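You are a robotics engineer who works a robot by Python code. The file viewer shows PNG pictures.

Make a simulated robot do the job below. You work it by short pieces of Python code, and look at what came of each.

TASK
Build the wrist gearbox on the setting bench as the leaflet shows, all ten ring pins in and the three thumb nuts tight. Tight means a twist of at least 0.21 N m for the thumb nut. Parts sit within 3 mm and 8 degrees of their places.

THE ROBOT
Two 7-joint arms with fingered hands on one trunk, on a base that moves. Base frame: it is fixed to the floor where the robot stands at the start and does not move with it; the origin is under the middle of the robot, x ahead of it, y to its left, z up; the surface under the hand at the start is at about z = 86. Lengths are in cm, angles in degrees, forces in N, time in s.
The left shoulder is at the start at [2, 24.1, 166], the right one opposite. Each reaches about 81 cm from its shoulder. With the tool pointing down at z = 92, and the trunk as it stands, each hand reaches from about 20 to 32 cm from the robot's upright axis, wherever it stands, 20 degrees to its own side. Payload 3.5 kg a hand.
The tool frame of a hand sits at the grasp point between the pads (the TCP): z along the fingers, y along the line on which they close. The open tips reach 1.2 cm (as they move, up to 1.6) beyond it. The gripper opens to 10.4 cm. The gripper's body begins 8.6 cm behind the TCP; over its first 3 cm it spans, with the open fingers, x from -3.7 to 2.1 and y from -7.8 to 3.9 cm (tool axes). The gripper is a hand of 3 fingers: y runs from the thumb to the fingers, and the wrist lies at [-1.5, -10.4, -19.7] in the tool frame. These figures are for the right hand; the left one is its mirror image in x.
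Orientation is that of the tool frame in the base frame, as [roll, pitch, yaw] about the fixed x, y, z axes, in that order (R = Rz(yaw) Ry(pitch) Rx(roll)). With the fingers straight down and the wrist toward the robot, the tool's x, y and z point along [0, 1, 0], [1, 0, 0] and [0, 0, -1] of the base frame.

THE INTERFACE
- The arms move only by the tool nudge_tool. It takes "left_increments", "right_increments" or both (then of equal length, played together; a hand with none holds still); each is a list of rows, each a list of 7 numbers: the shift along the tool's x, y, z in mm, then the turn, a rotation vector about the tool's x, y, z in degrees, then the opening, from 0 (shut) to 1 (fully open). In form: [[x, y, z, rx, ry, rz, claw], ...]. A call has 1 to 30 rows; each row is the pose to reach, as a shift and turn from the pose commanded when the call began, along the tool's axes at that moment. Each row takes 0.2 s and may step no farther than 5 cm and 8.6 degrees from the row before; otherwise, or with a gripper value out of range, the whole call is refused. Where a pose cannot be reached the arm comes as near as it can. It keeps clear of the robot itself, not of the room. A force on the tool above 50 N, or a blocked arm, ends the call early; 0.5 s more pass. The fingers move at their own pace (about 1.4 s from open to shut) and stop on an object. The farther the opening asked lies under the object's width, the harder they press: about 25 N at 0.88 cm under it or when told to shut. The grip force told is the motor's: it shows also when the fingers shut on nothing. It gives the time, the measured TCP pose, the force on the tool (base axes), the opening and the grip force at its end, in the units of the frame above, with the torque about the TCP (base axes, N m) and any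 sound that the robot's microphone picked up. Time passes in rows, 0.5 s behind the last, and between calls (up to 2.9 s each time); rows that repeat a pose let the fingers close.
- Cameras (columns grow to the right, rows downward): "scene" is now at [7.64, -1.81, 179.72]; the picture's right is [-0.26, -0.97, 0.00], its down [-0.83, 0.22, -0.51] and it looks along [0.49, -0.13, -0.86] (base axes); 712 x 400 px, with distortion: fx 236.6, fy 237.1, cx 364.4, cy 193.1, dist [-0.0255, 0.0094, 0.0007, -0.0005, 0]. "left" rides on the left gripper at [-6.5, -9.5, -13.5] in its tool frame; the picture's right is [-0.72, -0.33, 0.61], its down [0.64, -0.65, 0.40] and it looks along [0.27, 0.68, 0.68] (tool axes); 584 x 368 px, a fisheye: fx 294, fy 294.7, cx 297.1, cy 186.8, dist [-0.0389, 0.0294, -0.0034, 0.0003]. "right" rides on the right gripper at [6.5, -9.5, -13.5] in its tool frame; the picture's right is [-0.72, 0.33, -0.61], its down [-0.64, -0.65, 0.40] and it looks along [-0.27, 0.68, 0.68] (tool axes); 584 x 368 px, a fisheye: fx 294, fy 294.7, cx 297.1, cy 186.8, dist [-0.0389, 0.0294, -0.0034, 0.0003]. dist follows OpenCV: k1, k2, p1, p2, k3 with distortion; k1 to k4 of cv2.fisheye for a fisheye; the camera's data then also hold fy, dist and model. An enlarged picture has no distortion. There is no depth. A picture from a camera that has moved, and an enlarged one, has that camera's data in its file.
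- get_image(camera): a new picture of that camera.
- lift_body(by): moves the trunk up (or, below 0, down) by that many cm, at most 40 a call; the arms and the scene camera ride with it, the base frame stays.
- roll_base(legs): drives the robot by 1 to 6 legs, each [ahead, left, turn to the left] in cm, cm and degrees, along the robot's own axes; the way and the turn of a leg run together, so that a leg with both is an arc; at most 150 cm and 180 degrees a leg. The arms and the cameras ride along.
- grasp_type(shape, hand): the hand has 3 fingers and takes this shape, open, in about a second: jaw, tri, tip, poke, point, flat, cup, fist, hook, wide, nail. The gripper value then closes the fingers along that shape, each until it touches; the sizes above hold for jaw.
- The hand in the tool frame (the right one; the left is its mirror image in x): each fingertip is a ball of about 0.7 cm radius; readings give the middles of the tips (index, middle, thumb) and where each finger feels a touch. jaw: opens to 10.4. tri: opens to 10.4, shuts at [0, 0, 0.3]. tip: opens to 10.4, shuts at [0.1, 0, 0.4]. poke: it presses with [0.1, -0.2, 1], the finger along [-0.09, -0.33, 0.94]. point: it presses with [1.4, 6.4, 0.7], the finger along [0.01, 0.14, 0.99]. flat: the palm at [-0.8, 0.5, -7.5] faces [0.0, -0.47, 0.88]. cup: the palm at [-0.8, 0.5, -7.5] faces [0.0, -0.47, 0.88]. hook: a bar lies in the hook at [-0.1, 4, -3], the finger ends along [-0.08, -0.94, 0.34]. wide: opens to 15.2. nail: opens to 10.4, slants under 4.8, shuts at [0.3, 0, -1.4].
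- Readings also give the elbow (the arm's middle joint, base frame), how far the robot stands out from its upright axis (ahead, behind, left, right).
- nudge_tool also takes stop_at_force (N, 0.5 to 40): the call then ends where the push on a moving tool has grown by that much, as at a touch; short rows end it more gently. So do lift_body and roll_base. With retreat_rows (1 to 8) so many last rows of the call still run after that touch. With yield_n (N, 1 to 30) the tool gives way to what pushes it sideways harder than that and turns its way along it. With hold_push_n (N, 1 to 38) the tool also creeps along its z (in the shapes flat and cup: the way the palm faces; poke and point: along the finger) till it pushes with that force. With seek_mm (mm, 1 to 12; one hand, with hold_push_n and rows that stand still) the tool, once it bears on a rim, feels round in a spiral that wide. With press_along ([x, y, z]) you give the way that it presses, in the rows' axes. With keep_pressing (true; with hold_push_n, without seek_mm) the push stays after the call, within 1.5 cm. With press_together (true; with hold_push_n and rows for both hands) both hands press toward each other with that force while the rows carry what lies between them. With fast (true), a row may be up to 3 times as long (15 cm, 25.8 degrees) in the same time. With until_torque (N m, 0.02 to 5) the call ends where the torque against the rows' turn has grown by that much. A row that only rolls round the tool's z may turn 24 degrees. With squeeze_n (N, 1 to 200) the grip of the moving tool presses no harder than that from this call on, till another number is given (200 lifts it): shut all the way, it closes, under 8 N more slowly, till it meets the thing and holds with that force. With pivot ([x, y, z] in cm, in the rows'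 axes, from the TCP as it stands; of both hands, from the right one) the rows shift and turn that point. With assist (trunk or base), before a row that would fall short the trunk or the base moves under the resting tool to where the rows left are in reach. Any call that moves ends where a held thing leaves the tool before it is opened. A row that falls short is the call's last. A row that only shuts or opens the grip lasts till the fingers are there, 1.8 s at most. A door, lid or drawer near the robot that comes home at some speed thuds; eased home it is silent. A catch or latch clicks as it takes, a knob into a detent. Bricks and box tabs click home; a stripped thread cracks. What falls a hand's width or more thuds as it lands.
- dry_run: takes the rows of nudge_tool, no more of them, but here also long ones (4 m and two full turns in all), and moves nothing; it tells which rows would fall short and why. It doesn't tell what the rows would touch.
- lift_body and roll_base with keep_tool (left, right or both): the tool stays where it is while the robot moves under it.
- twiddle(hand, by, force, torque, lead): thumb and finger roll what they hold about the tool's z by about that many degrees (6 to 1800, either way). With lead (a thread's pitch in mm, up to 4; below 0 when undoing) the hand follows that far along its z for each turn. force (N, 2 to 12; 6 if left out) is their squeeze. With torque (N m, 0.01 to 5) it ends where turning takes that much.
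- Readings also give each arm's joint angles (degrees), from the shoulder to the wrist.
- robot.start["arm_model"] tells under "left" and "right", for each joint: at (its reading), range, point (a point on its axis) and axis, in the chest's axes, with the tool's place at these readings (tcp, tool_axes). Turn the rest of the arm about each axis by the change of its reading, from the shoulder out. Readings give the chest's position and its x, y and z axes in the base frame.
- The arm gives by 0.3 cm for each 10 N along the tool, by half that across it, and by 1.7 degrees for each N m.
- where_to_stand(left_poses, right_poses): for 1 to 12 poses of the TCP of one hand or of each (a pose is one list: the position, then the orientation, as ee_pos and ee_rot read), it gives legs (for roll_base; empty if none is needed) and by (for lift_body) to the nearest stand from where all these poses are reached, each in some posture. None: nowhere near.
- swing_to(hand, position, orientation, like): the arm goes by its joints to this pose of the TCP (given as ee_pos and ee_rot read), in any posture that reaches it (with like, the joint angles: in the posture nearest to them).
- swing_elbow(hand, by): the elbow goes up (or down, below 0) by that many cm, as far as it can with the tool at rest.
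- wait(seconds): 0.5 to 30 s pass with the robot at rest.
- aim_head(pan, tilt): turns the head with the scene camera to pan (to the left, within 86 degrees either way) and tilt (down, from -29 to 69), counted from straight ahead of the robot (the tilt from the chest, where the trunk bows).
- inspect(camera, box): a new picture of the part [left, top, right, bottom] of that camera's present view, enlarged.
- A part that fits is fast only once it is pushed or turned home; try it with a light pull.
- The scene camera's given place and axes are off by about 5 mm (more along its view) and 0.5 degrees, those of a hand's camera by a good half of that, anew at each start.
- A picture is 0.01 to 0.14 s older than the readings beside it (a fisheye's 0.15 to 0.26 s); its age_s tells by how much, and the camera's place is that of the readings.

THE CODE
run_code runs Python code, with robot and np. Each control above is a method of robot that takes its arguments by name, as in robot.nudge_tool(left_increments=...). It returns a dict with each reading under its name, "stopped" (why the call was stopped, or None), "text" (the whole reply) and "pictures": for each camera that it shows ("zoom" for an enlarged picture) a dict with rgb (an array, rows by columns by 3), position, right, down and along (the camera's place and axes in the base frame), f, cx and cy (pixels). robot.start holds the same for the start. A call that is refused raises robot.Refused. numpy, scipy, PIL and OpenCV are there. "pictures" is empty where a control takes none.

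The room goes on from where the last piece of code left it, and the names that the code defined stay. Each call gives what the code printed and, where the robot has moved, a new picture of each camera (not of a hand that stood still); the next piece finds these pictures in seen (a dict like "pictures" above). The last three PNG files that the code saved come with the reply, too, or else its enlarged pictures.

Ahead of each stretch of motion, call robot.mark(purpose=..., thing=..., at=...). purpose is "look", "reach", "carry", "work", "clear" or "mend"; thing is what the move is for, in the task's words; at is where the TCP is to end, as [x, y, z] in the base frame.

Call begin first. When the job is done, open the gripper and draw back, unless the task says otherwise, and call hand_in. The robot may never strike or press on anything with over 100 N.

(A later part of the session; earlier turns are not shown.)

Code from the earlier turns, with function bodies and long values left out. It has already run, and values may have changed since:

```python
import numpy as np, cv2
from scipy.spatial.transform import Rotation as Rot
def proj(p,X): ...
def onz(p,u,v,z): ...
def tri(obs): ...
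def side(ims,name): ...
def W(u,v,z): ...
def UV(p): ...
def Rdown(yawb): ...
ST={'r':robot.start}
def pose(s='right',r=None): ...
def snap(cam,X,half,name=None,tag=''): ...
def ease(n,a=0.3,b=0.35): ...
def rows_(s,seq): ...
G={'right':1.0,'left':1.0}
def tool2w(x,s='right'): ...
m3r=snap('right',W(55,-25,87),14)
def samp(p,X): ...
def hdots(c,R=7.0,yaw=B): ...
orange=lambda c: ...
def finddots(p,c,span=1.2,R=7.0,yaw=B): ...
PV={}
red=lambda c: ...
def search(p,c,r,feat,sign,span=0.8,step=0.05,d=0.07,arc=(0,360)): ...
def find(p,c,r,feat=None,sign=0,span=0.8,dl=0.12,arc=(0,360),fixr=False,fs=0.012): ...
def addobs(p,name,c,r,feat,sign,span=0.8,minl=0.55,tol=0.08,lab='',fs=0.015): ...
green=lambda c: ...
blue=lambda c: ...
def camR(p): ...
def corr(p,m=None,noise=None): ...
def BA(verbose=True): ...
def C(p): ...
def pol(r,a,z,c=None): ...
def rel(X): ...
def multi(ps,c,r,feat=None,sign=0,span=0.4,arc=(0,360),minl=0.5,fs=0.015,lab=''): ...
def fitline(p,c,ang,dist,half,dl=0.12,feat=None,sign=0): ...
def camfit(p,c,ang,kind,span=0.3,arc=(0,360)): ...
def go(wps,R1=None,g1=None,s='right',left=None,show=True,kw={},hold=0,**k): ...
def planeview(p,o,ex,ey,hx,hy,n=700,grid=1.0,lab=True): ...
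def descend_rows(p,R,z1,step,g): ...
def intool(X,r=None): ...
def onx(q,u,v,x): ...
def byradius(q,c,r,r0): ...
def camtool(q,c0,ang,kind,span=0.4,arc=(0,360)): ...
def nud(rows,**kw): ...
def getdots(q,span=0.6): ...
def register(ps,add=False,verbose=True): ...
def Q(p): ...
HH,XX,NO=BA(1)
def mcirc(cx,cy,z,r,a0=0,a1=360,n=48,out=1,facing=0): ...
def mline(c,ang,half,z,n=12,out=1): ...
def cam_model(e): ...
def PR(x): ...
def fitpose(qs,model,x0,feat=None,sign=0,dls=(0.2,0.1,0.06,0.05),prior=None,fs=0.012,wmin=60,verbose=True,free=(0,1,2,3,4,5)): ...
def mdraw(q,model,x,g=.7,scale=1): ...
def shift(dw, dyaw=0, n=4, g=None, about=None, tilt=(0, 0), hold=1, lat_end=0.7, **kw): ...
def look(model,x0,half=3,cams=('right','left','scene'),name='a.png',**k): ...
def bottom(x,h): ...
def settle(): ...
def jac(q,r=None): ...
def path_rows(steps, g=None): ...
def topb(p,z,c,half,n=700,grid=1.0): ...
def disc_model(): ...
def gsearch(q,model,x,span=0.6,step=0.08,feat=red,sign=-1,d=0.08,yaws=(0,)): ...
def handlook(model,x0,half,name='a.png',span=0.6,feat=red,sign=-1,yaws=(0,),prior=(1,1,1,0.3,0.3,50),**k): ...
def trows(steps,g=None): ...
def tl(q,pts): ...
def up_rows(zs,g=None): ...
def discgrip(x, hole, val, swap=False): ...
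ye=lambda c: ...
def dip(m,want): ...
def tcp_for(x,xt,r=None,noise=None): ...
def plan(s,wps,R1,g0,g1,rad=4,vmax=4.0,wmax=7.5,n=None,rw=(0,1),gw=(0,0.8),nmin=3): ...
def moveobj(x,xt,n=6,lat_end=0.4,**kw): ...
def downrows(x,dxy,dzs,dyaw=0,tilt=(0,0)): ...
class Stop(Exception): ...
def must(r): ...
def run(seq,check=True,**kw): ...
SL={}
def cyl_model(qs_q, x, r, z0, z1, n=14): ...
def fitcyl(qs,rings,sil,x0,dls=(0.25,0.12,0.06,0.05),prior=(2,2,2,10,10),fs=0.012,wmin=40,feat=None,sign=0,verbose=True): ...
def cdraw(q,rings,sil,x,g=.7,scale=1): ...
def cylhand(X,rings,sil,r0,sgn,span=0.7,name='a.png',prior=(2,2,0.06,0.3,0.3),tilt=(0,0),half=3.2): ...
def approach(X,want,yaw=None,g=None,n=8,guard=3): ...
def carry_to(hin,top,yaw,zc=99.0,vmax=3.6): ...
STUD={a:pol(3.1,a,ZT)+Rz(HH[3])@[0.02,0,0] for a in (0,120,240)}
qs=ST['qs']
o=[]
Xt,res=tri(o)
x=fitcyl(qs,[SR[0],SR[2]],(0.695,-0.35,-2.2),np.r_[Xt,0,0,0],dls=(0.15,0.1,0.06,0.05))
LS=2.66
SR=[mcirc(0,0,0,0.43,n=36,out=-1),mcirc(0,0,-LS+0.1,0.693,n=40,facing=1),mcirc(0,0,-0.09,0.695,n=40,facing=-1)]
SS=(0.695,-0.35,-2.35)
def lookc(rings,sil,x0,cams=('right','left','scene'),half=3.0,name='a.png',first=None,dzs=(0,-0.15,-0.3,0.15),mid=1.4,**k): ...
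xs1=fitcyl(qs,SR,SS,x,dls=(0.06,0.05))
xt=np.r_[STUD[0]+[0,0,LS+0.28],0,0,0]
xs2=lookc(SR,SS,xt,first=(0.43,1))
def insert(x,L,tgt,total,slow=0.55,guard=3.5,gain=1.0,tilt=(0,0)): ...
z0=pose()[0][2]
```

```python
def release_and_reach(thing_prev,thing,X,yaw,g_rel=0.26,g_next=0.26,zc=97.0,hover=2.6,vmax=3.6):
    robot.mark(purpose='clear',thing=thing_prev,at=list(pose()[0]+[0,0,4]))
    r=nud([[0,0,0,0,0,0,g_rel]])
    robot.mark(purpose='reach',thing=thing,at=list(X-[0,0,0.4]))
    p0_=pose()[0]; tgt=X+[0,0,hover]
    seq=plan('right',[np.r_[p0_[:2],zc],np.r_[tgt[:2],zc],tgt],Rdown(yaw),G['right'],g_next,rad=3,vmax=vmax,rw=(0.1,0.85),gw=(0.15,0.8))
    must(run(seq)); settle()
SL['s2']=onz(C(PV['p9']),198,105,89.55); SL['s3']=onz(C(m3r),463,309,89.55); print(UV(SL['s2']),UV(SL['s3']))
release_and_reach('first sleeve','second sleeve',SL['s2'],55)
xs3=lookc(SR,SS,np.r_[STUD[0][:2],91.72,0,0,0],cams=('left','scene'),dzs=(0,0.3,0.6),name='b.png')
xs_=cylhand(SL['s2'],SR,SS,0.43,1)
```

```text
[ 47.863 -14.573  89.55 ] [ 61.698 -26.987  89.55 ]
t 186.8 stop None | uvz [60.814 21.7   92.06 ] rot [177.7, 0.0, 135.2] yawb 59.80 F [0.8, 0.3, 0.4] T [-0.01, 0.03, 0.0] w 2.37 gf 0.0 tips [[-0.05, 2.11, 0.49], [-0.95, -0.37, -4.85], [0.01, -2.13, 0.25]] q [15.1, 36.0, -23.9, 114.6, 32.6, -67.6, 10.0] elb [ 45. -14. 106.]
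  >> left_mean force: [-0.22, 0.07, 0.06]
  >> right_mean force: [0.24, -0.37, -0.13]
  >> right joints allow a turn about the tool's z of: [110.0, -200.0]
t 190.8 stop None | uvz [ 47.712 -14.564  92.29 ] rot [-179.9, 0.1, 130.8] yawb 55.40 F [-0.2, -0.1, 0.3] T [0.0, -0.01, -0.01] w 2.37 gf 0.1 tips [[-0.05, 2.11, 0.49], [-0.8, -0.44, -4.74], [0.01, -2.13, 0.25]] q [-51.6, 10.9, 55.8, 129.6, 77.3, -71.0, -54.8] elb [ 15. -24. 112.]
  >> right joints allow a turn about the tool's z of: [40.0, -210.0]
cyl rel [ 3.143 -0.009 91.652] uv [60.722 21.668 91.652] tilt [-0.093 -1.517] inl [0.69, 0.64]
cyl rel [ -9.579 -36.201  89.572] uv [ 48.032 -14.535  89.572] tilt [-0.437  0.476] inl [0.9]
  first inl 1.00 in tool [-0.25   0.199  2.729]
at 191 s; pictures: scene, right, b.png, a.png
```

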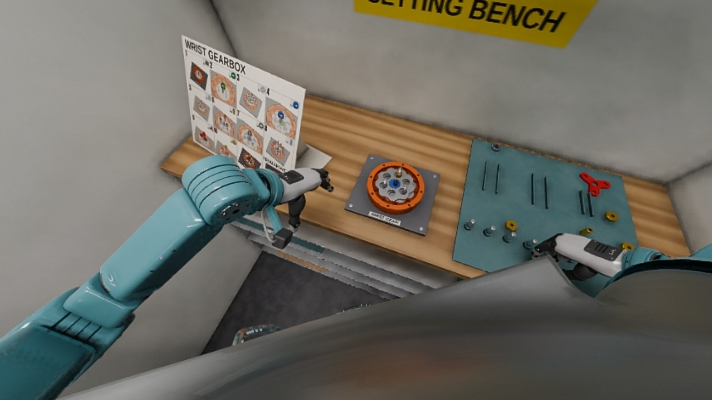

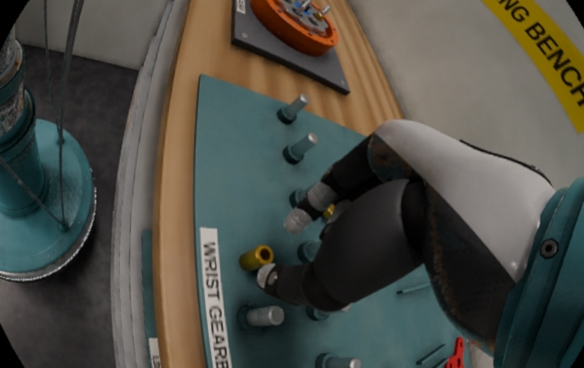

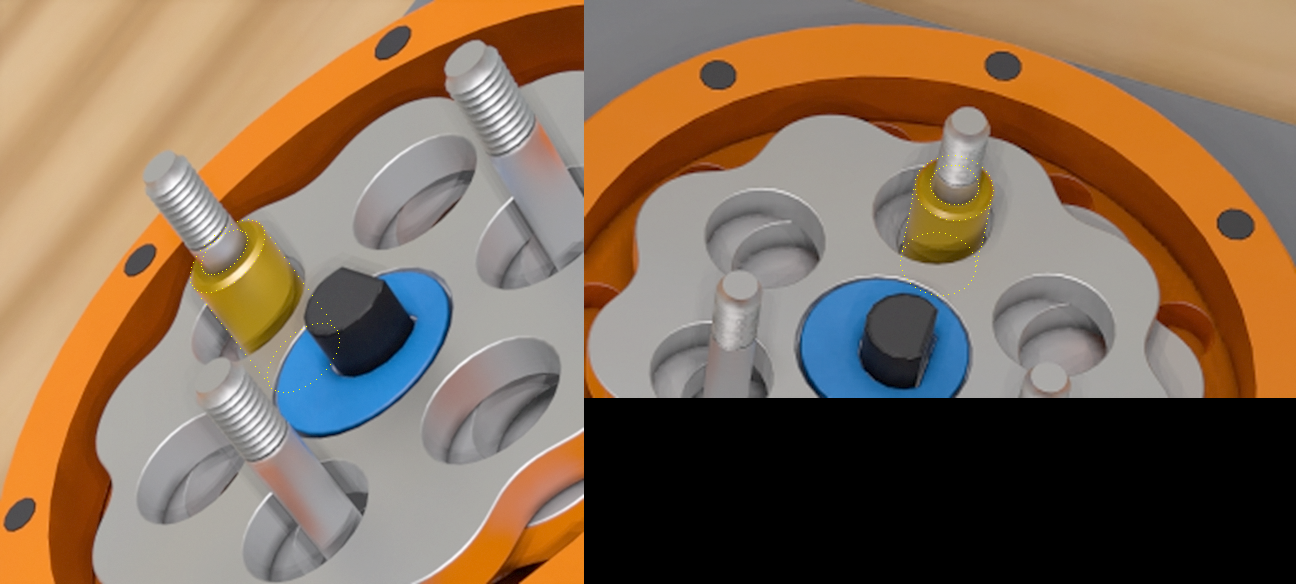

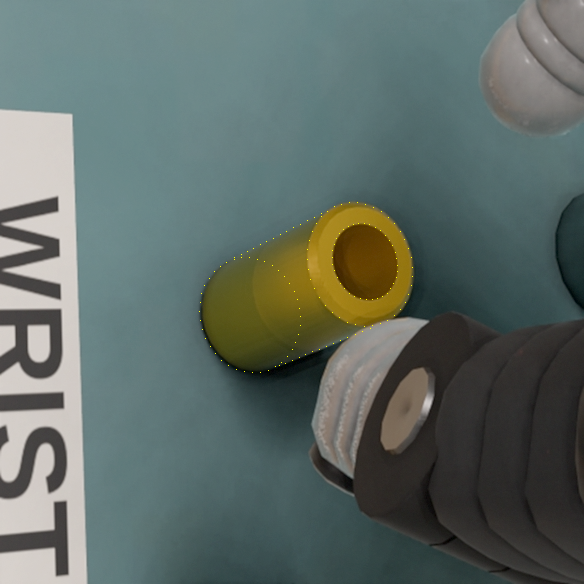

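```python
def Rtip(yaw,t=-2.3): return Rdown(yaw)@Rot.from_rotvec(np.radians([t,0,0])).as_matrix()
def approach(X,want,R1=None,g=None,n=8,guard=3):
    p0,R0_=pose(); R1=R0_ if R1 is None else R1; tgt=X-R1@np.array(want); rv=Rot.from_matrix(R1@R0_.T).as_rotvec(); seq=[]
    g1=G['right'] if g is None else g
    for f in ease(n,0.25,0.4):
        fl=min(1,f/0.35); seq.append((np.r_[p0[:2]+(tgt-p0)[:2]*fl,p0[2]+(tgt[2]-p0[2])*f],Rot.from_rotvec(rv*fl).as_matrix()@R0_,G['right']+(g1-G['right'])*fl))
    return nud(rows_('right',seq),stop_at_force=guard)
def carry_to(hin,top,R1,zc=99.0,vmax=3.6):
    tgt=top-R1@hin; p0_=pose()[0]
    seq=plan('right',[np.r_[p0_[:2],zc],np.r_[tgt[:2],zc],tgt],R1,0,0,rad=4,vmax=vmax,rw=(0.15,0.9))
    must(run(seq)); settle()
    return tool2w(hin)
def pinch(x,rings,sil,r0,sgn,want,squeeze=8,tol=0.12):
    # measure at grip depth; small centring goes with the closing
    x=cylhand(x[:3],rings,sil,r0,sgn,span=0.4,name='b.png'); m=intool(x[:3])
    if ST['f_inl']<0.6 or ST['inl'][0]<0.5 or np.abs(m-want).max()>0.45: raise Stop('not centred')
    d=(m-want)*[1,1,0]; g=G['right']
    rows=[[0,0,0,0,0,0,0.0]] if np.abs(d).max()<tol else [[*(10*d),0,0,0,g],[*(10*d),0,0,0,g],[*(10*d),0,0,0,0.0]]
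    r=must(nud(rows,squeeze_n=squeeze))
    if not(r['right_finger_force']>3 and r['right_width']>0.4): raise Stop('no grip')
    return np.array([0.04,-0.06,m[2]+0.18])
WS=np.array([0.04,-0.03,-0.4])
must(approach(xs_[:3],WS+[0,0,0.08],Rtip(55))); settle()
hin=pinch(xs_,SR,SS,0.43,1,WS)
robot.mark(purpose='carry',thing='second sleeve',at=list(STUD[120]-[0,0,1.7]))
X=carry_to(hin,STUD[120]+[0,0,LS+0.75],Rtip(60),zc=98.5)
xs1=lookc(SR,SS,np.r_[X,0,0,0],first=(0.43,1)); print(rel(bottom(xs1,LS))-rel(STUD[120]))
```

```text
t 193.3 stop None | uvz [ 48.263 -14.379  89.2  ] rot [177.6, 0.0, 129.9] yawb 54.50 F [0.0, -0.2, -0.6] T [-0.03, 0.0, -0.02] w 2.37 gf 0.0 tips [[-0.05, 2.11, 0.49], [-0.8, -0.44, -4.74], [0.01, -2.13, 0.25]] q [-49.1, 9.2, 52.4, 123.8, 77.2, -67.6, -60.6] elb [ 15. -23. 111.]
  >> right joints allow a turn about the tool's z of: [40.0, -210.0]
cyl rel [ -9.636 -36.089  89.652] uv [ 47.975 -14.423  89.652] tilt [-0.293  0.213] inl [0.91]
  first inl 1.00 in tool [ 0.239 -0.159 -0.439]
t 195.4 stop None | uvz [ 48.174 -14.515  89.23 ] rot [177.7, -0.2, 130.0] yawb 54.60 F [-0.2, -0.4, -0.1] T [0.0, 0.01, -0.02] w 0.72 gf 7.4 tips [[0.14, 0.93, 0.44], [-0.77, -0.47, -4.89], [0.0, -1.37, 0.35]] q [-49.4, 8.8, 52.4, 124.0, 77.3, -67.6, -60.8] elb [ 15. -23. 111.]
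  >> left_mean force: [0.02, -0.07, -0.09]
  >> right_mean force: [-0.39, -0.08, 0.13]
  >> right_touch: [[0.09, 0.38, 0.39], -, [0.0, -0.89, 0.28]]
  >> right joints allow a turn about the tool's z of: [40.0, -210.0]
right hand would fall short: row 7, 8, 9, 10, 11, 12, 13, 14, 15, 16, 17, 18 (row 7: joint 4 at its end (1 is at the shoulder); short by 2.5 cm and 0.0 degrees; another posture of the arm reaches the last pose; with assist the robot looks for a place from which the rows are in reach)
right fingertips at the last pose, as now bent (base frame): [[60.9, 10.3, 96.3], [60.4, 8.6, 101.5], [59.3, 8.6, 96.3]]
Traceback (most recent call last):
  File "code96", line 27, in <module>
    X=carry_to(hin,STUD[120]+[0,0,LS+0.75],Rtip(60),zc=98.5)
  File "code96", line 12, in carry_to
    must(run(seq)); settle()
         ~~~^^^^^
  File "code73", line 11, in run
    if not t.startswith('every'): print(t); raise Stop('dry run')
                                            ^^^^^^^^^^^^^^^^^^^^^
Stop: dry run
at 195 s; pictures: scene, right, b.png
```

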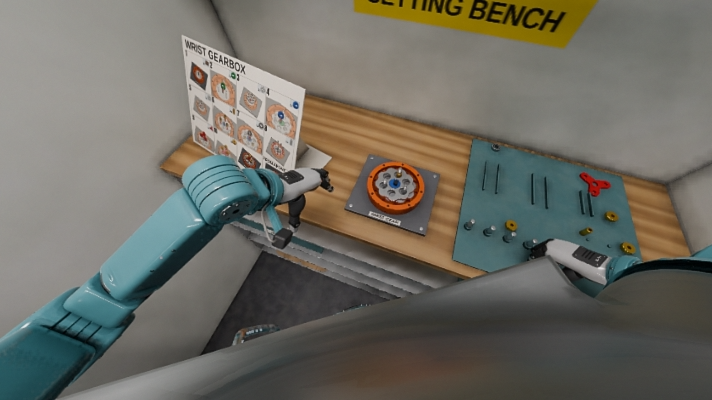

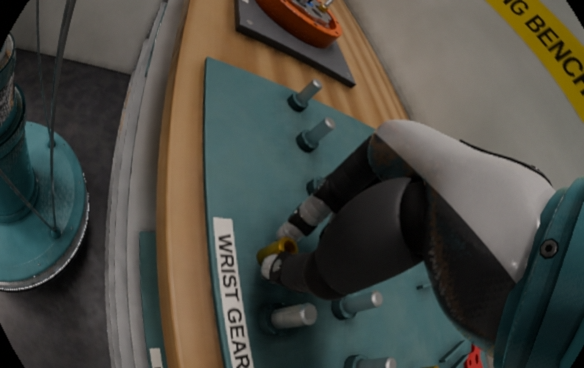

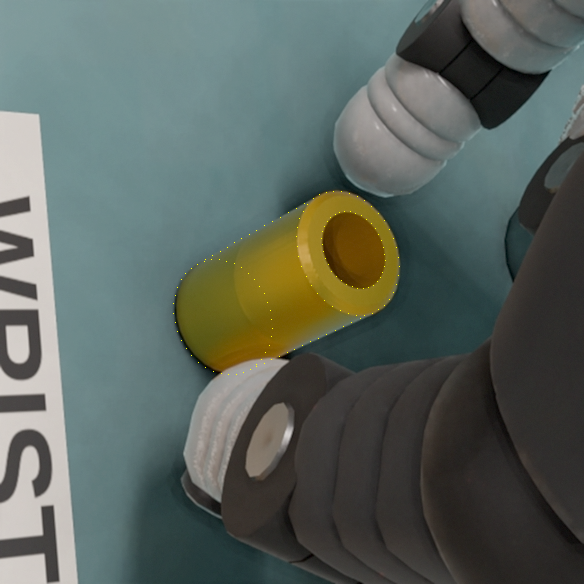

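```python
def wrist_dist(p,R):
    r=ST['r']; sh=np.array(r['chest position'])+np.array(r['chest axes']).T@[2,-24.05,0]
    return np.linalg.norm(p+R@[-1.51,-10.45,-19.73]-sh)
def travel(tgt,R1,g0,g1,z0,z1,rad=4,vmax=3.8,rw=(0.12,0.88),gw=(0.15,0.8),wmax=7.8):
    p0_=pose()[0]; a=np.r_[p0_[:2],max(z0,p0_[2]+0.5)]; b=np.r_[tgt[:2],z1]
    for bow in (0,3,5,7,9,11,13):
        wps=[a,b,tgt]; rads=[rad,rad]
        if bow:
            ua,ub=UV(a),UV(b); f=np.clip((-1-ua[1])/(ub[1]-ua[1]),0.3,0.7); m=a+(b-a)*f+W(bow,0,0); wps=[a,m,b,tgt]; rads=[rad,14,rad]
        seq=plan('right',wps,R1,g0,g1,rad=rads,vmax=vmax,rw=rw,gw=gw,wmax=wmax)
        if min(wrist_dist(p,R) for p,R,g in seq)>25.6: break
    return seq
def carry_to(hin,top,R1,z0=95.0,z1=99.0,vmax=3.8):
    must(run(travel(top-R1@hin,R1,0,0,z0,z1,vmax=vmax))); settle()
    return tool2w(hin)
def release_and_reach(thing_prev,thing,X,R1,g_rel=0.26,g_next=0.26,z0=97.0,z1=96.0,hover=2.6,vmax=3.8):
    robot.mark(purpose='clear',thing=thing_prev,at=list(pose()[0]+[0,0,4]))
    r=nud([[0,0,0,0,0,0,g_rel]])
    robot.mark(purpose='reach',thing=thing,at=list(X-[0,0,0.4]))
    must(run(travel(X+[0,0,hover],R1,G['right'],g_next,z0,z1,rad=3,vmax=vmax))); settle()
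X=carry_to(hin,STUD[120]+[0,0,LS+0.75],Rtip(60))
xs1=lookc(SR,SS,np.r_[X,0,0,0],first=(0.43,1)); print(rel(bottom(xs1,LS))-rel(STUD[120]))
```

```text
t 199.2 stop None | uvz [55.875 24.516 96.48 ] rot [177.8, -0.1, 135.3] yawb 59.90 F [-0.8, 0.4, -0.4] T [0.0, 0.02, -0.02] w 0.77 gf 8.6 tips [[0.14, 0.93, 0.44], [-0.84, -0.26, -5.86], [0.0, -1.37, 0.35]] q [12.5, 17.9, -16.4, 125.0, 21.5, -87.1, 3.6] elb [ 40.  -7. 102.]
  >> right_touch: [[0.15, 0.62, 0.4], -, [0.0, -0.8, 0.27]]
  >> right joints allow a turn about the tool's z of: [60.0, -210.0]
cyl rel [-1.919  2.666 97.018] uv [55.658 24.339 97.018] tilt [-1.518 -4.206] inl [0.49, 0.69, 0.44]
[-0.194 -0.089  0.774  0.026  3.903]
at 200 s; pictures: scene, right, a.png
```

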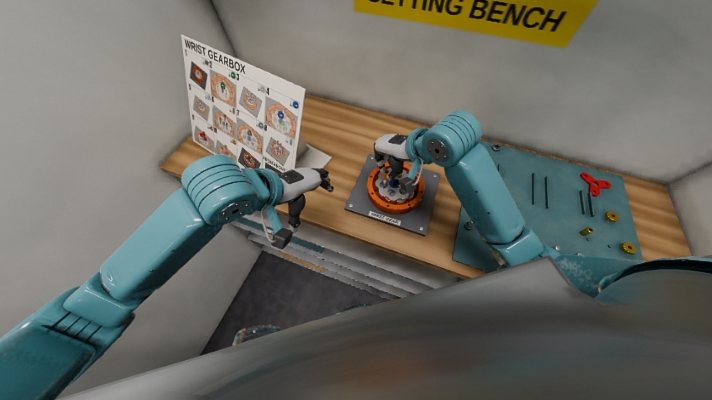

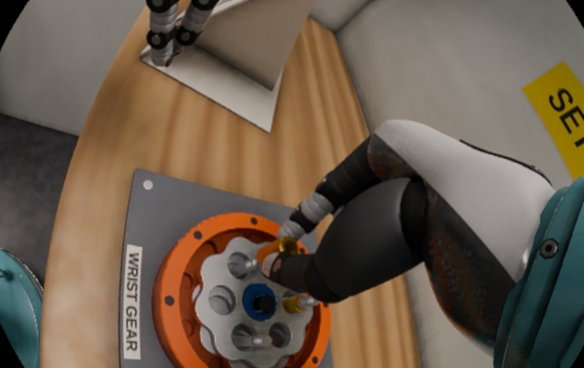

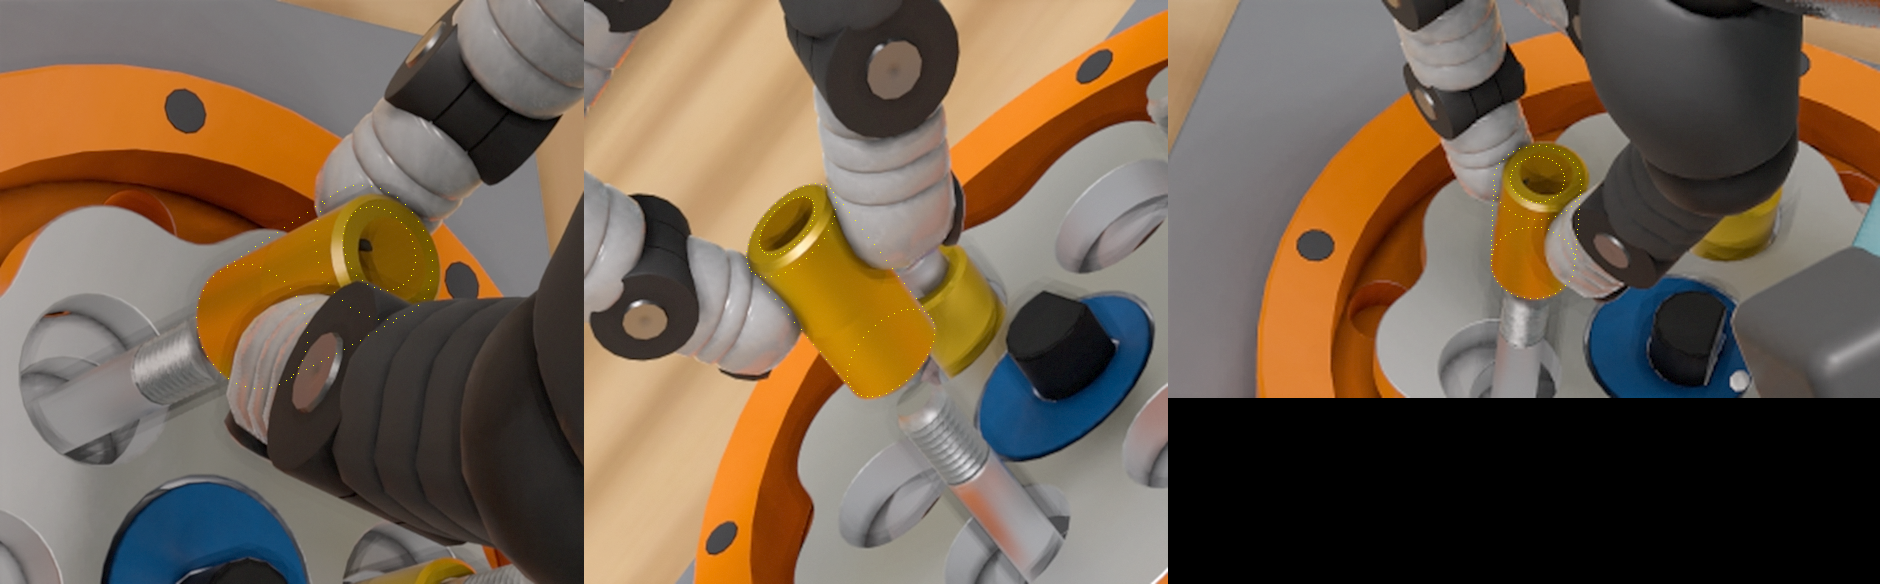

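```python
def viewsearch(q,rings,sil,x,span=0.55,step=0.035,d=0.035):
    ms=list(rings)+(cyl_model(q,x,*sil) if sil else []); R=PR(x)
    P=np.concatenate([m['P'] for m in ms]); N=np.concatenate([m['N'] for m in ms]); Fc=np.concatenate([np.full(len(m['P']),m['facing']) for m in ms])
    Pw=P@R.T+x[:3]; Nw=N@R.T; vh=q['position']-Pw; vh[:,2]=0; vh/=np.linalg.norm(vh,axis=1,keepdims=True); vis=(Fc==0)|(Fc*(vh*Nw).sum(1)>0.3); Pw,Nw=Pw[vis],Nw[vis]
    v=x[:3]-q['position']; v/=np.linalg.norm(v); a=np.cross(v,[0,0,1]); a/=np.linalg.norm(a); b=np.cross(v,a)
    g=np.arange(-span,span+1e-3,step); O=np.array([i*a+j*b for i in g for j in g])
    A,ok=samp(q,O[:,None]+Pw-d*Nw); Bq,_=samp(q,O[:,None]+Pw+d*Nw)
    sc=(np.minimum(np.linalg.norm(Bq-A,axis=-1),40)**0.7*ok).mean(1)
    return x[:3]+O[sc.argmax()],sc.max()
def multifit(qs,rings,sil,x0,**k):
    x0=np.array(x0,float); o=[(q,*proj(q,viewsearch(q,rings,sil,x0)[0])[0]) for q in qs]; starts=[x0]
    if len(o)>1: starts.append(np.r_[tri(o)[0],x0[3:]])
    if len(o)>2: starts+=[np.r_[tri([o[i],o[j]])[0],x0[3:]] for i,j in ((0,1),(0,2),(1,2))]
    starts+=[np.r_[onz(*oo,x0[2]),x0[3:]] for oo in o]
    best=(-1,None)
    for s in starts:
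        if np.linalg.norm(s[:3]-x0[:3])>1.2: continue
        x=fitcyl(qs,rings,sil,s,verbose=False,dls=(0.15,0.09,0.06,0.05),**k)
        if sum(ST['inl'])>best[0]: best=(sum(ST['inl']),x)
    return fitcyl(qs,rings,sil,best[1],dls=(0.05,),**k)
def lookc(rings,sil,x0,cams=('right','left','scene'),half=3.0,name='a.png',mid=1.4,**k):
    qs=[]
    for c in cams:
        try:
            register(snap(c,pol(0,0,HH[2]),8.5),verbose=False); qs.append(Q(snap(c,x0[:3]-[0,0,mid],half)))
        except robot.Refused as e: print(c,e)
    x=multifit(qs,rings,sil,x0,**k)
    if name: side([cdraw(q,rings,sil,x) for q in qs],name)
    ST['qs']=qs
    return x
xs1=lookc(SR,SS,np.r_[X,0,0,0]); print(rel(bottom(xs1,LS))-rel(STUD[120]))
```

```text
cyl rel [-1.713  2.6   96.946] uv [55.864 24.273 96.946] tilt [ 0.345 -0.147] inl [0.75, 0.8, 0.86]
[-0.176 -0.069  0.694  0.033  3.429]
at 200 s; pictures: a.png
```

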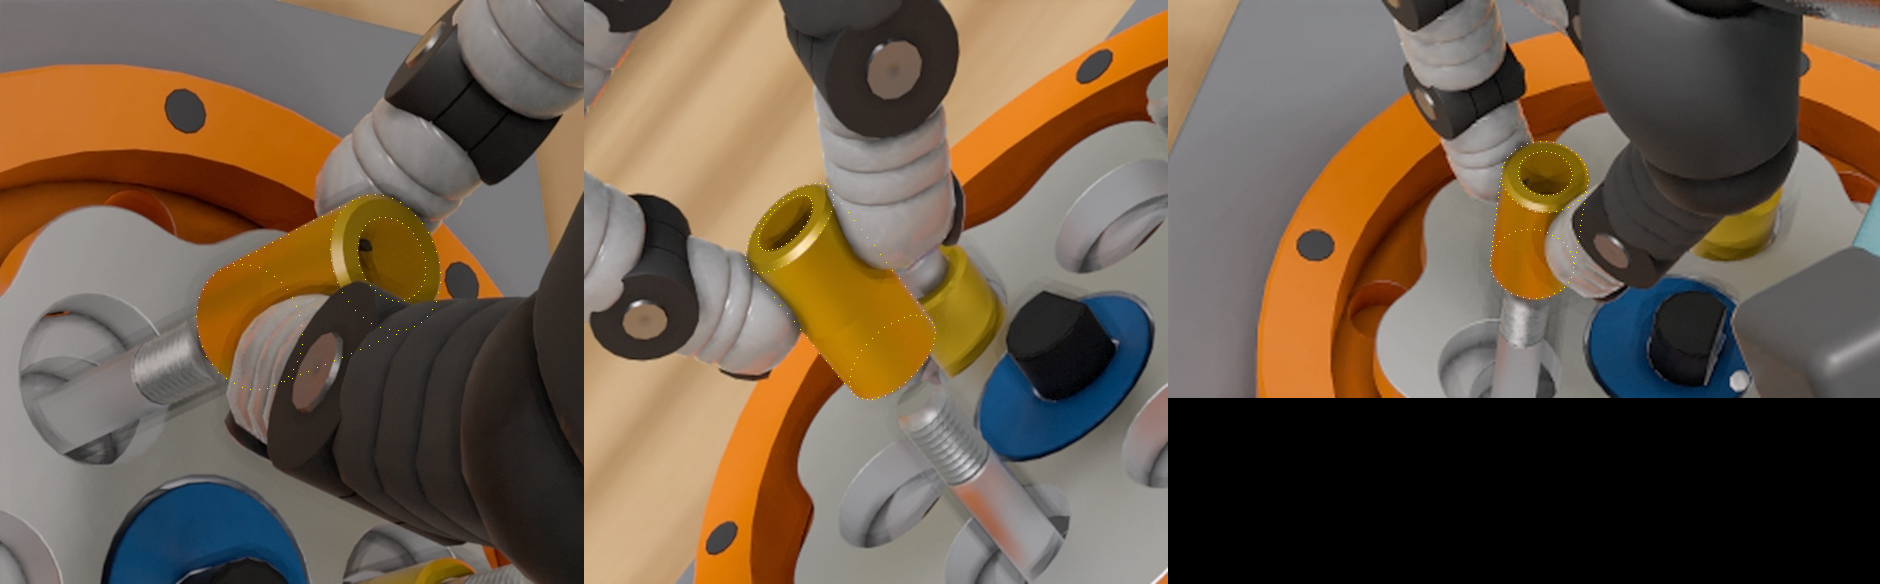

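```python
def servo(x,rings,sil,L,tgt,gap=0.22,tol=0.11,tiltmax=1.2,**k):
    for it in range(3):
        b=bottom(x,L); e=np.linalg.norm((b-tgt)[:2]); tl=np.hypot(*x[3:5]); h=b[2]-tgt[2]
        if it and min(ST['inl'][:2]+[max(ST['inl'])])<0.3: raise Stop('poor fit')
        if e<tol and tl<2.0 and h<0.55: return x
        xt=np.r_[tgt[:2],min(x[2],tgt[2]+L+gap),0,0,0]
        if tl<tiltmax: xt[3:5]=x[3:5]; xt[:3]+=(xt[:3]-bottom(xt,L))*[1,1,0]
        must(moveobj(x,xt,n=3 if h<1.0 else 5,lat_end=0.7)); settle()
        x=lookc(rings,sil,xt,**k); print('   bottom-target',(rel(bottom(x,L))-rel(tgt))[:3])
    b=bottom(x,L)
    if np.linalg.norm((b-tgt)[:2])<0.15: return x
    raise Stop('not aligned')
xs2=servo(xs1,SR,SS,LS,STUD[120])
z0=pose()[0][2]
r=insert(xs2,LS,STUD[120],xs2[2]-92.45); settle()
xs3=lookc(SR,SS,np.r_[STUD[120][:2],xs2[2]-(z0-pose()[0][2]),0,0,0],name='b.png'); print(ST['r']['right_mean force'])
```

```text
t 200.6 stop None | uvz [56.178 24.461 96.18 ] rot [177.7, -0.1, 135.3] yawb 59.90 F [-0.6, 0.2, 0.1] T [-0.01, -0.04, 0.0] w 0.77 gf 8.1 tips [[0.14, 0.93, 0.44], [-0.84, -0.26, -5.86], [0.0, -1.37, 0.35]] q [12.3, 17.9, -16.4, 124.1, 21.6, -86.0, 3.2] elb [ 40.  -7. 102.]
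  >> right_touch: [[0.09, 0.42, 0.42], -, [0.0, -0.76, 0.32]]
  >> right joints allow a turn about the tool's z of: [60.0, -210.0]
cyl rel [-1.504  2.665 96.497] uv [56.072 24.338 96.497] tilt [ 0.227 -0.279] inl [0.78, 0.83, 0.82]
   bottom-target [ 0.039 -0.01   0.244]
t 203.5 stop stopped in row 9 (right hand): the force on the tool changed by as much as was asked; the commanded pose now lies on the row's line, as far along as the tool got | uvz [56.13  24.686 95.61 ] rot [177.9, -0.1, 135.3] yawb 59.90 F [-0.5, -0.2, -0.7] T [0.03, 0.03, -0.02] w 0.7 gf 7.5 tips [[0.13, 1.0, 0.37], [-0.84, -0.26, -5.86], [0.05, -1.35, 0.36]] q [11.9, 17.9, -16.7, 123.7, 21.2, -85.1, 3.2] elb [ 40.  -7. 101.]
  >> right_touch: [[0.09, 0.46, 0.42], -, [0.08, -0.81, 0.3]]
  >> right joints allow a turn about the tool's z of: [60.0, -210.0]
  >> stopped in row 9 (right hand): the force on the tool changed by as much as was asked; the commanded pose now lies on the row's line, as far along as the tool got
cyl rel [-1.626  2.826 96.044] uv [55.95  24.499 96.044] tilt [-2.229 -2.136] inl [0.77, 0.89, 0.84]
[0.03, -0.24, -0.18]
at 204 s; pictures: scene, right, a.png, b.png
```

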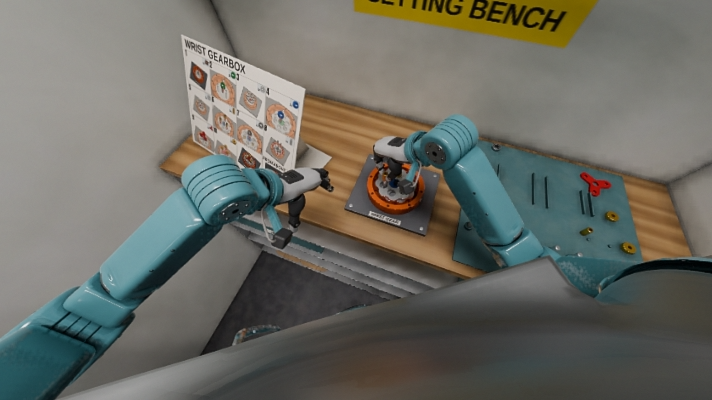

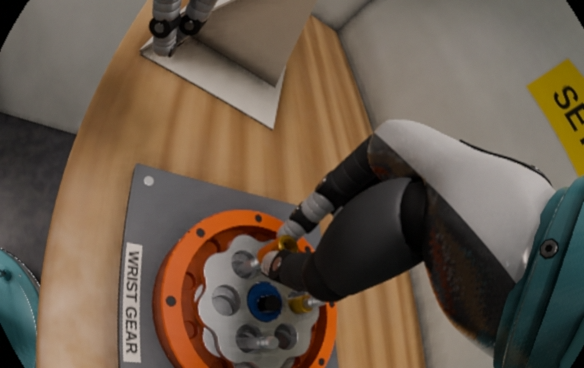

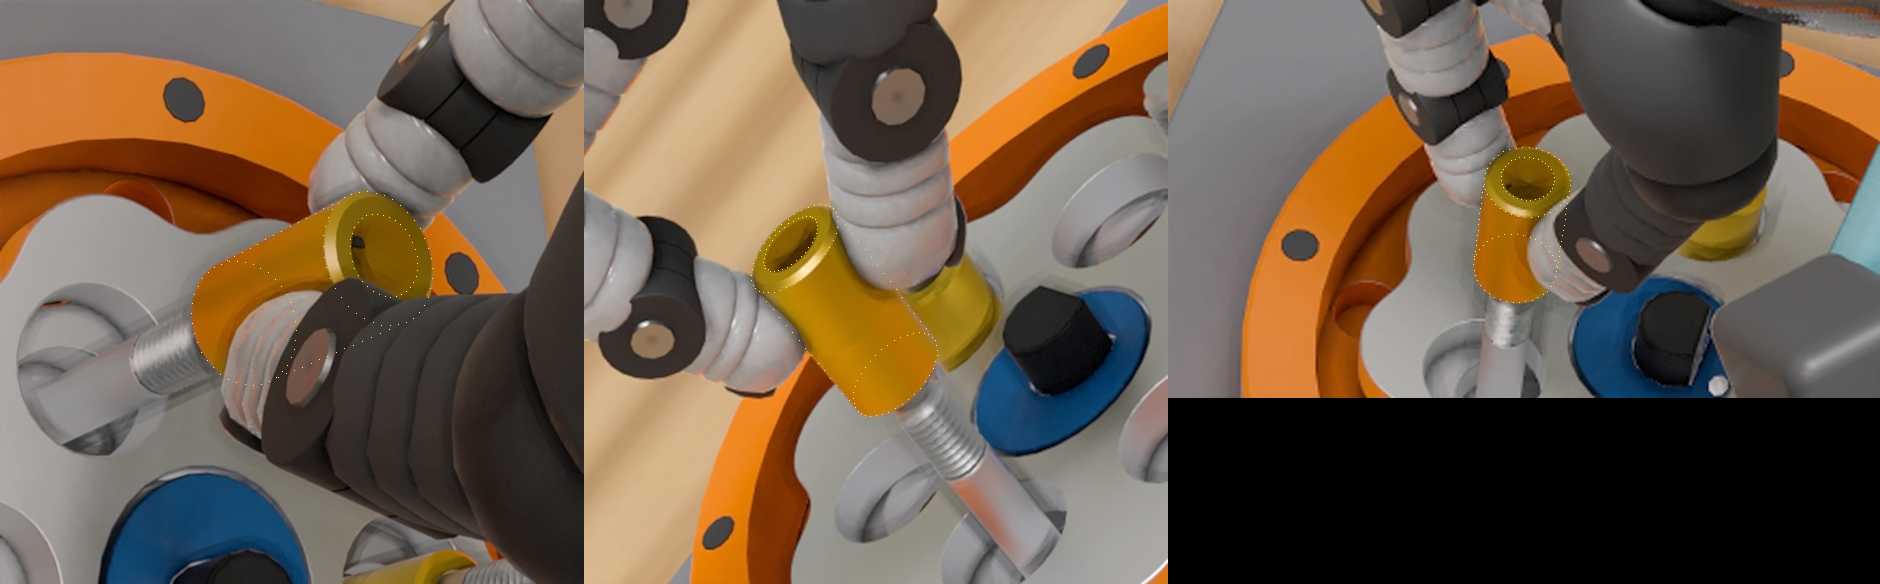

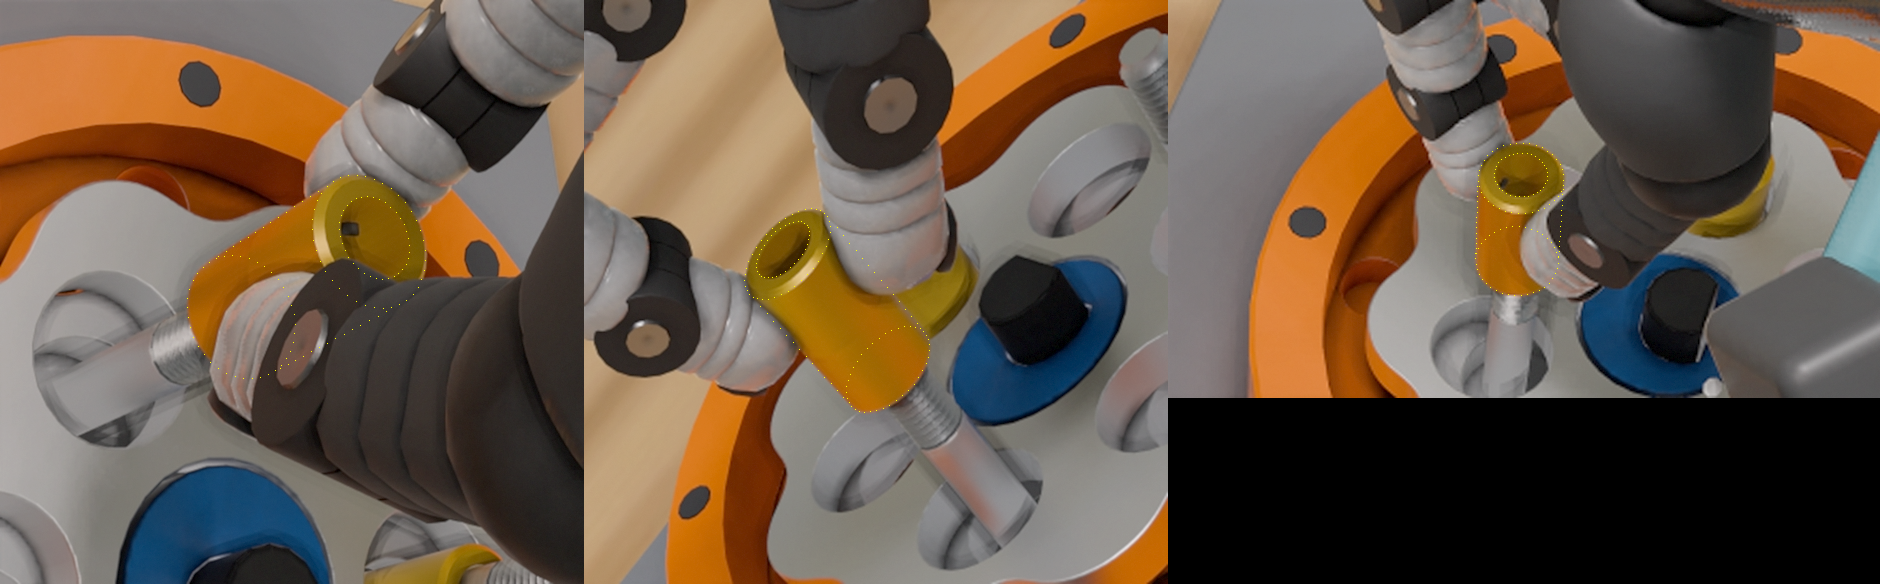

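```python
def continue_down(x,tgt,total,guard=5):
    zs=[0.02,0.05,0.15,0.3]; z=0.3; st=0.15
    while z<total-1e-6:
        st=min(st+0.12,0.48,max(0.08,(total-z)*0.55)); z=min(total,z+st); zs.append(z)
    return nud(downrows(x,(tgt[:2]-x[:2]),zs),stop_at_force=guard)
z0=pose()[0][2]; zt=xs3[2]
r=continue_down(xs3,STUD[120],xs3[2]-92.5); settle()
xs3=lookc(SR,SS,np.r_[STUD[120][:2],zt-(z0-pose()[0][2]),0,0,0],name='b.png'); print(ST['r']['right_mean force'])
```

```text
t 206.9 stop None | uvz [56.222 24.493 92.2  ] rot [177.9, 0.0, 135.3] yawb 59.90 F [0.5, 1.8, 1.5] T [-0.01, -0.04, 0.0] w 0.81 gf 8.2 tips [[0.13, 1.0, 0.37], [-0.84, -0.26, -5.86], [0.12, -1.32, 0.21]] q [8.4, 18.3, -17.1, 119.6, 20.1, -77.9, 1.5] elb [ 39.  -8. 101.]
  >> right_touch: [[0.11, 0.52, 0.39], -, [0.16, -0.73, 0.29]]
  >> right joints allow a turn about the tool's z of: [50.0, -210.0]
cyl rel [-1.525  2.649 92.608] uv [56.051 24.322 92.608] tilt [-0.152  0.347] inl [0.59, 0.57, 0.52]
[0.22, 2.04, 0.64]
at 207 s; pictures: scene, right, b.png
```

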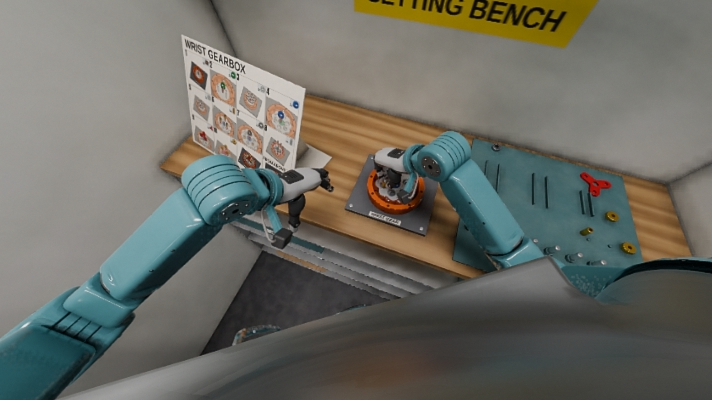

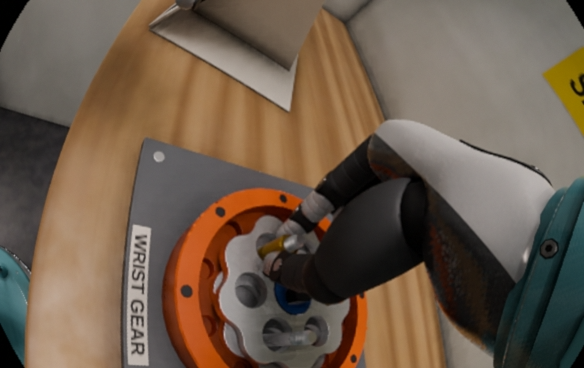

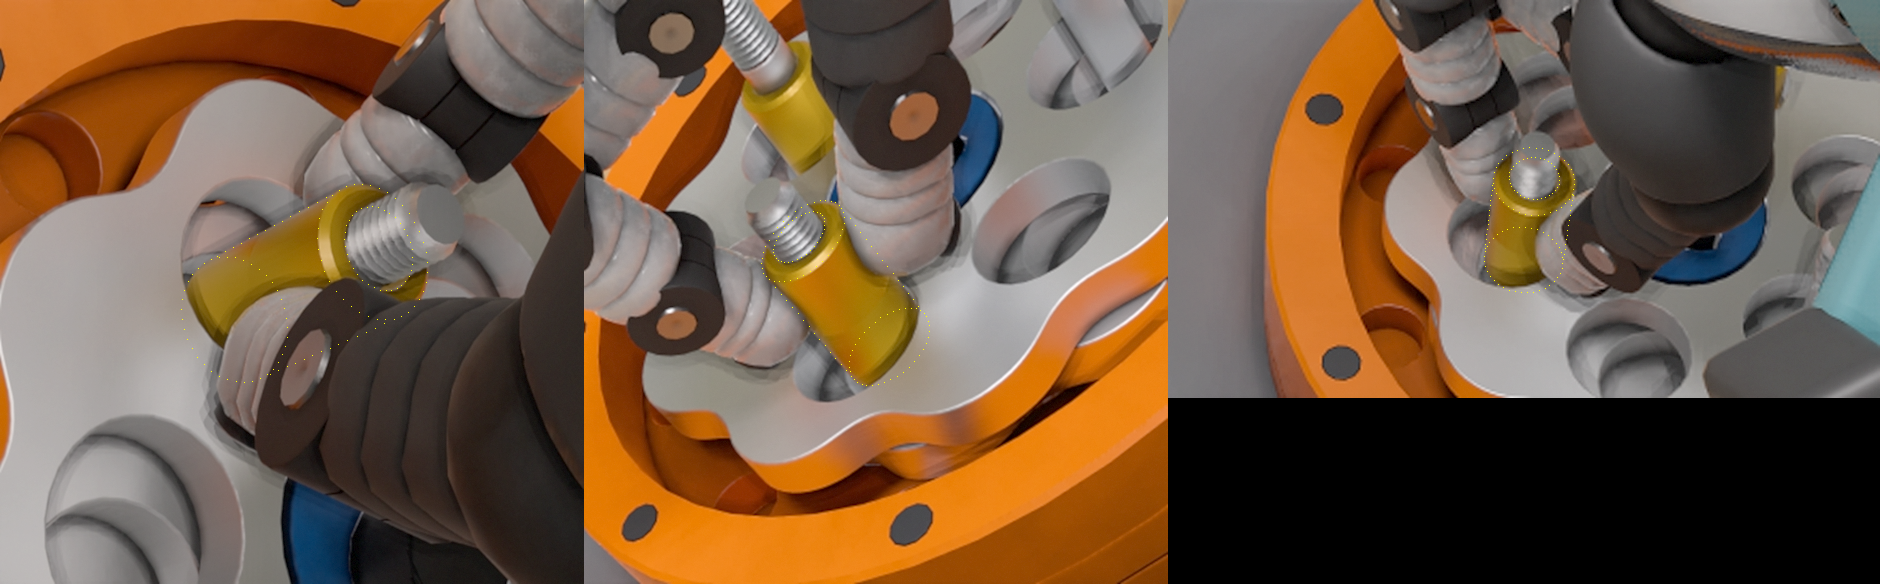

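```python
release_and_reach('second sleeve','third sleeve',SL['s3'],Rtip(65))
xs3=lookc(SR,SS,np.r_[STUD[120][:2],91.66,0,0,0],cams=('left','scene'),name='c.png')
xs_=cylhand(SL['s3'],SR,SS,0.43,1)
if ST['f_inl']<0.7 or ST['inl'][0]<0.6: raise Stop('sleeve not found')
must(approach(xs_[:3],WS+[0,0,0.08],Rtip(65))); settle()
hin=pinch(xs_,SR,SS,0.43,1,WS)
robot.mark(purpose='carry',thing='third sleeve',at=list(STUD[240]-[0,0,1.7]))
X=carry_to(hin,STUD[240]+[0,0,LS+0.7],Rtip(90))
xs1=lookc(SR,SS,np.r_[X,0,0,0]); print(rel(bottom(xs1,LS))-rel(STUD[240]))
```

```text
t 208.8 stop None | uvz [56.169 24.458 92.   ] rot [177.9, 0.0, 135.3] yawb 59.90 F [0.1, -0.1, 0.3] T [-0.01, -0.03, -0.02] w 2.8 gf 0.1 tips [[-0.04, 2.12, 0.4], [-0.87, -0.37, -4.92], [-0.07, -2.04, 0.26]] q [8.4, 18.2, -17.2, 119.4, 20.0, -77.7, 1.5] elb [ 39.  -8. 101.]
  >> left_mean force: [0.03, 0.09, 0.07]
  >> right_mean force: [-0.07, 0.34, -0.11]
  >> right joints allow a turn about the tool's z of: [50.0, -210.0]
t 213.4 stop None | uvz [ 61.799 -26.953  92.24 ] rot [177.6, 0.2, 140.5] yawb 65.10 F [-0.2, 0.2, -0.5] T [-0.01, -0.03, 0.05] w 2.81 gf 0.1 tips [[-0.04, 2.12, 0.4], [-0.92, -0.41, -4.66], [-0.07, -2.04, 0.26]] q [-35.5, 40.9, 59.9, 80.7, 92.2, -83.9, -80.5] elb [ 32. -29. 112.]
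  >> right joints allow a turn about the tool's z of: [310.0, -120.0]
cyl rel [-1.515  2.676 91.637] uv [56.061 24.349 91.637] tilt [-0.446  0.143] inl [0.64, 0.64]
cyl rel [  4.643 -48.646  89.557] uv [ 62.265 -26.967  89.557] tilt [-0.494  0.462] inl [0.75]
  first inl 0.82 in tool [-0.427  0.078  2.67 ]
t 215.8 stop None | uvz [ 62.452 -26.917  89.13 ] rot [177.7, -0.2, 140.5] yawb 65.10 F [0.5, -0.4, -0.3] T [0.0, 0.02, -0.01] w 2.81 gf 0.2 tips [[-0.04, 2.12, 0.4], [-0.92, -0.41, -4.66], [-0.07, -2.04, 0.26]] q [-32.0, 41.4, 55.4, 75.0, 90.9, -81.8, -84.2] elb [ 33. -28. 112.]
  >> right joints allow a turn about the tool's z of: [300.0, -110.0]
cyl rel [  4.421 -48.85   89.61 ] uv [ 62.043 -27.171  89.61 ] tilt [-0.334  0.08 ] inl [0.9]
  first inl 1.00 in tool [ 0.279 -0.383 -0.475]
t 218.1 stop None | uvz [ 61.991 -27.213  88.96 ] rot [177.7, -0.2, 140.5] yawb 65.10 F [0.5, 0.6, 0.1] T [0.01, -0.03, 0.01] w 1.19 gf 7.8 tips [[0.13, 0.9, 0.3], [-0.9, -0.34, -4.87], [0.06, -1.5, 0.3]] q [-32.4, 41.0, 55.8, 75.0, 91.0, -81.9, -84.6] elb [ 32. -29. 112.]
  >> left_mean force: [-0.21, 0.13, 0.0]
  >> right_mean force: [0.22, -0.01, 0.11]
  >> right_touch: [[-0.05, 0.53, 0.39], -, [0.02, -0.9, 0.28]]
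  >> right joints allow a turn about the tool's z of: [300.0, -110.0]
t 222.4 stop None | uvz [56.091 19.044 96.96 ] rot [177.9, 0.0, 165.1] yawb 89.70 F [-0.5, 0.1, -0.3] T [0.0, 0.0, 0.03] w 0.98 gf 3.3 tips [[0.11, 0.98, 0.41], [-0.99, -0.29, -5.56], [0.06, -1.24, 0.33]] q [13.3, 39.3, -14.0, 121.2, 59.2, -77.4, -20.9] elb [ 46. -16. 107.]
  >> right_touch: [[-0.11, 0.49, 0.48], -, [-0.1, -0.72, 0.31]]
  >> right joints allow a turn about the tool's z of: [110.0, -190.0]
cyl rel [-0.957 -2.824 97.209] uv [56.624 18.85  97.209] tilt [-0.247  3.453] inl [0.62, 0.68, 0.78]
[ 0.413 -0.15   0.962 -0.043  8.166]
at 223 s; pictures: scene, right, c.png, b.png, a.png
```

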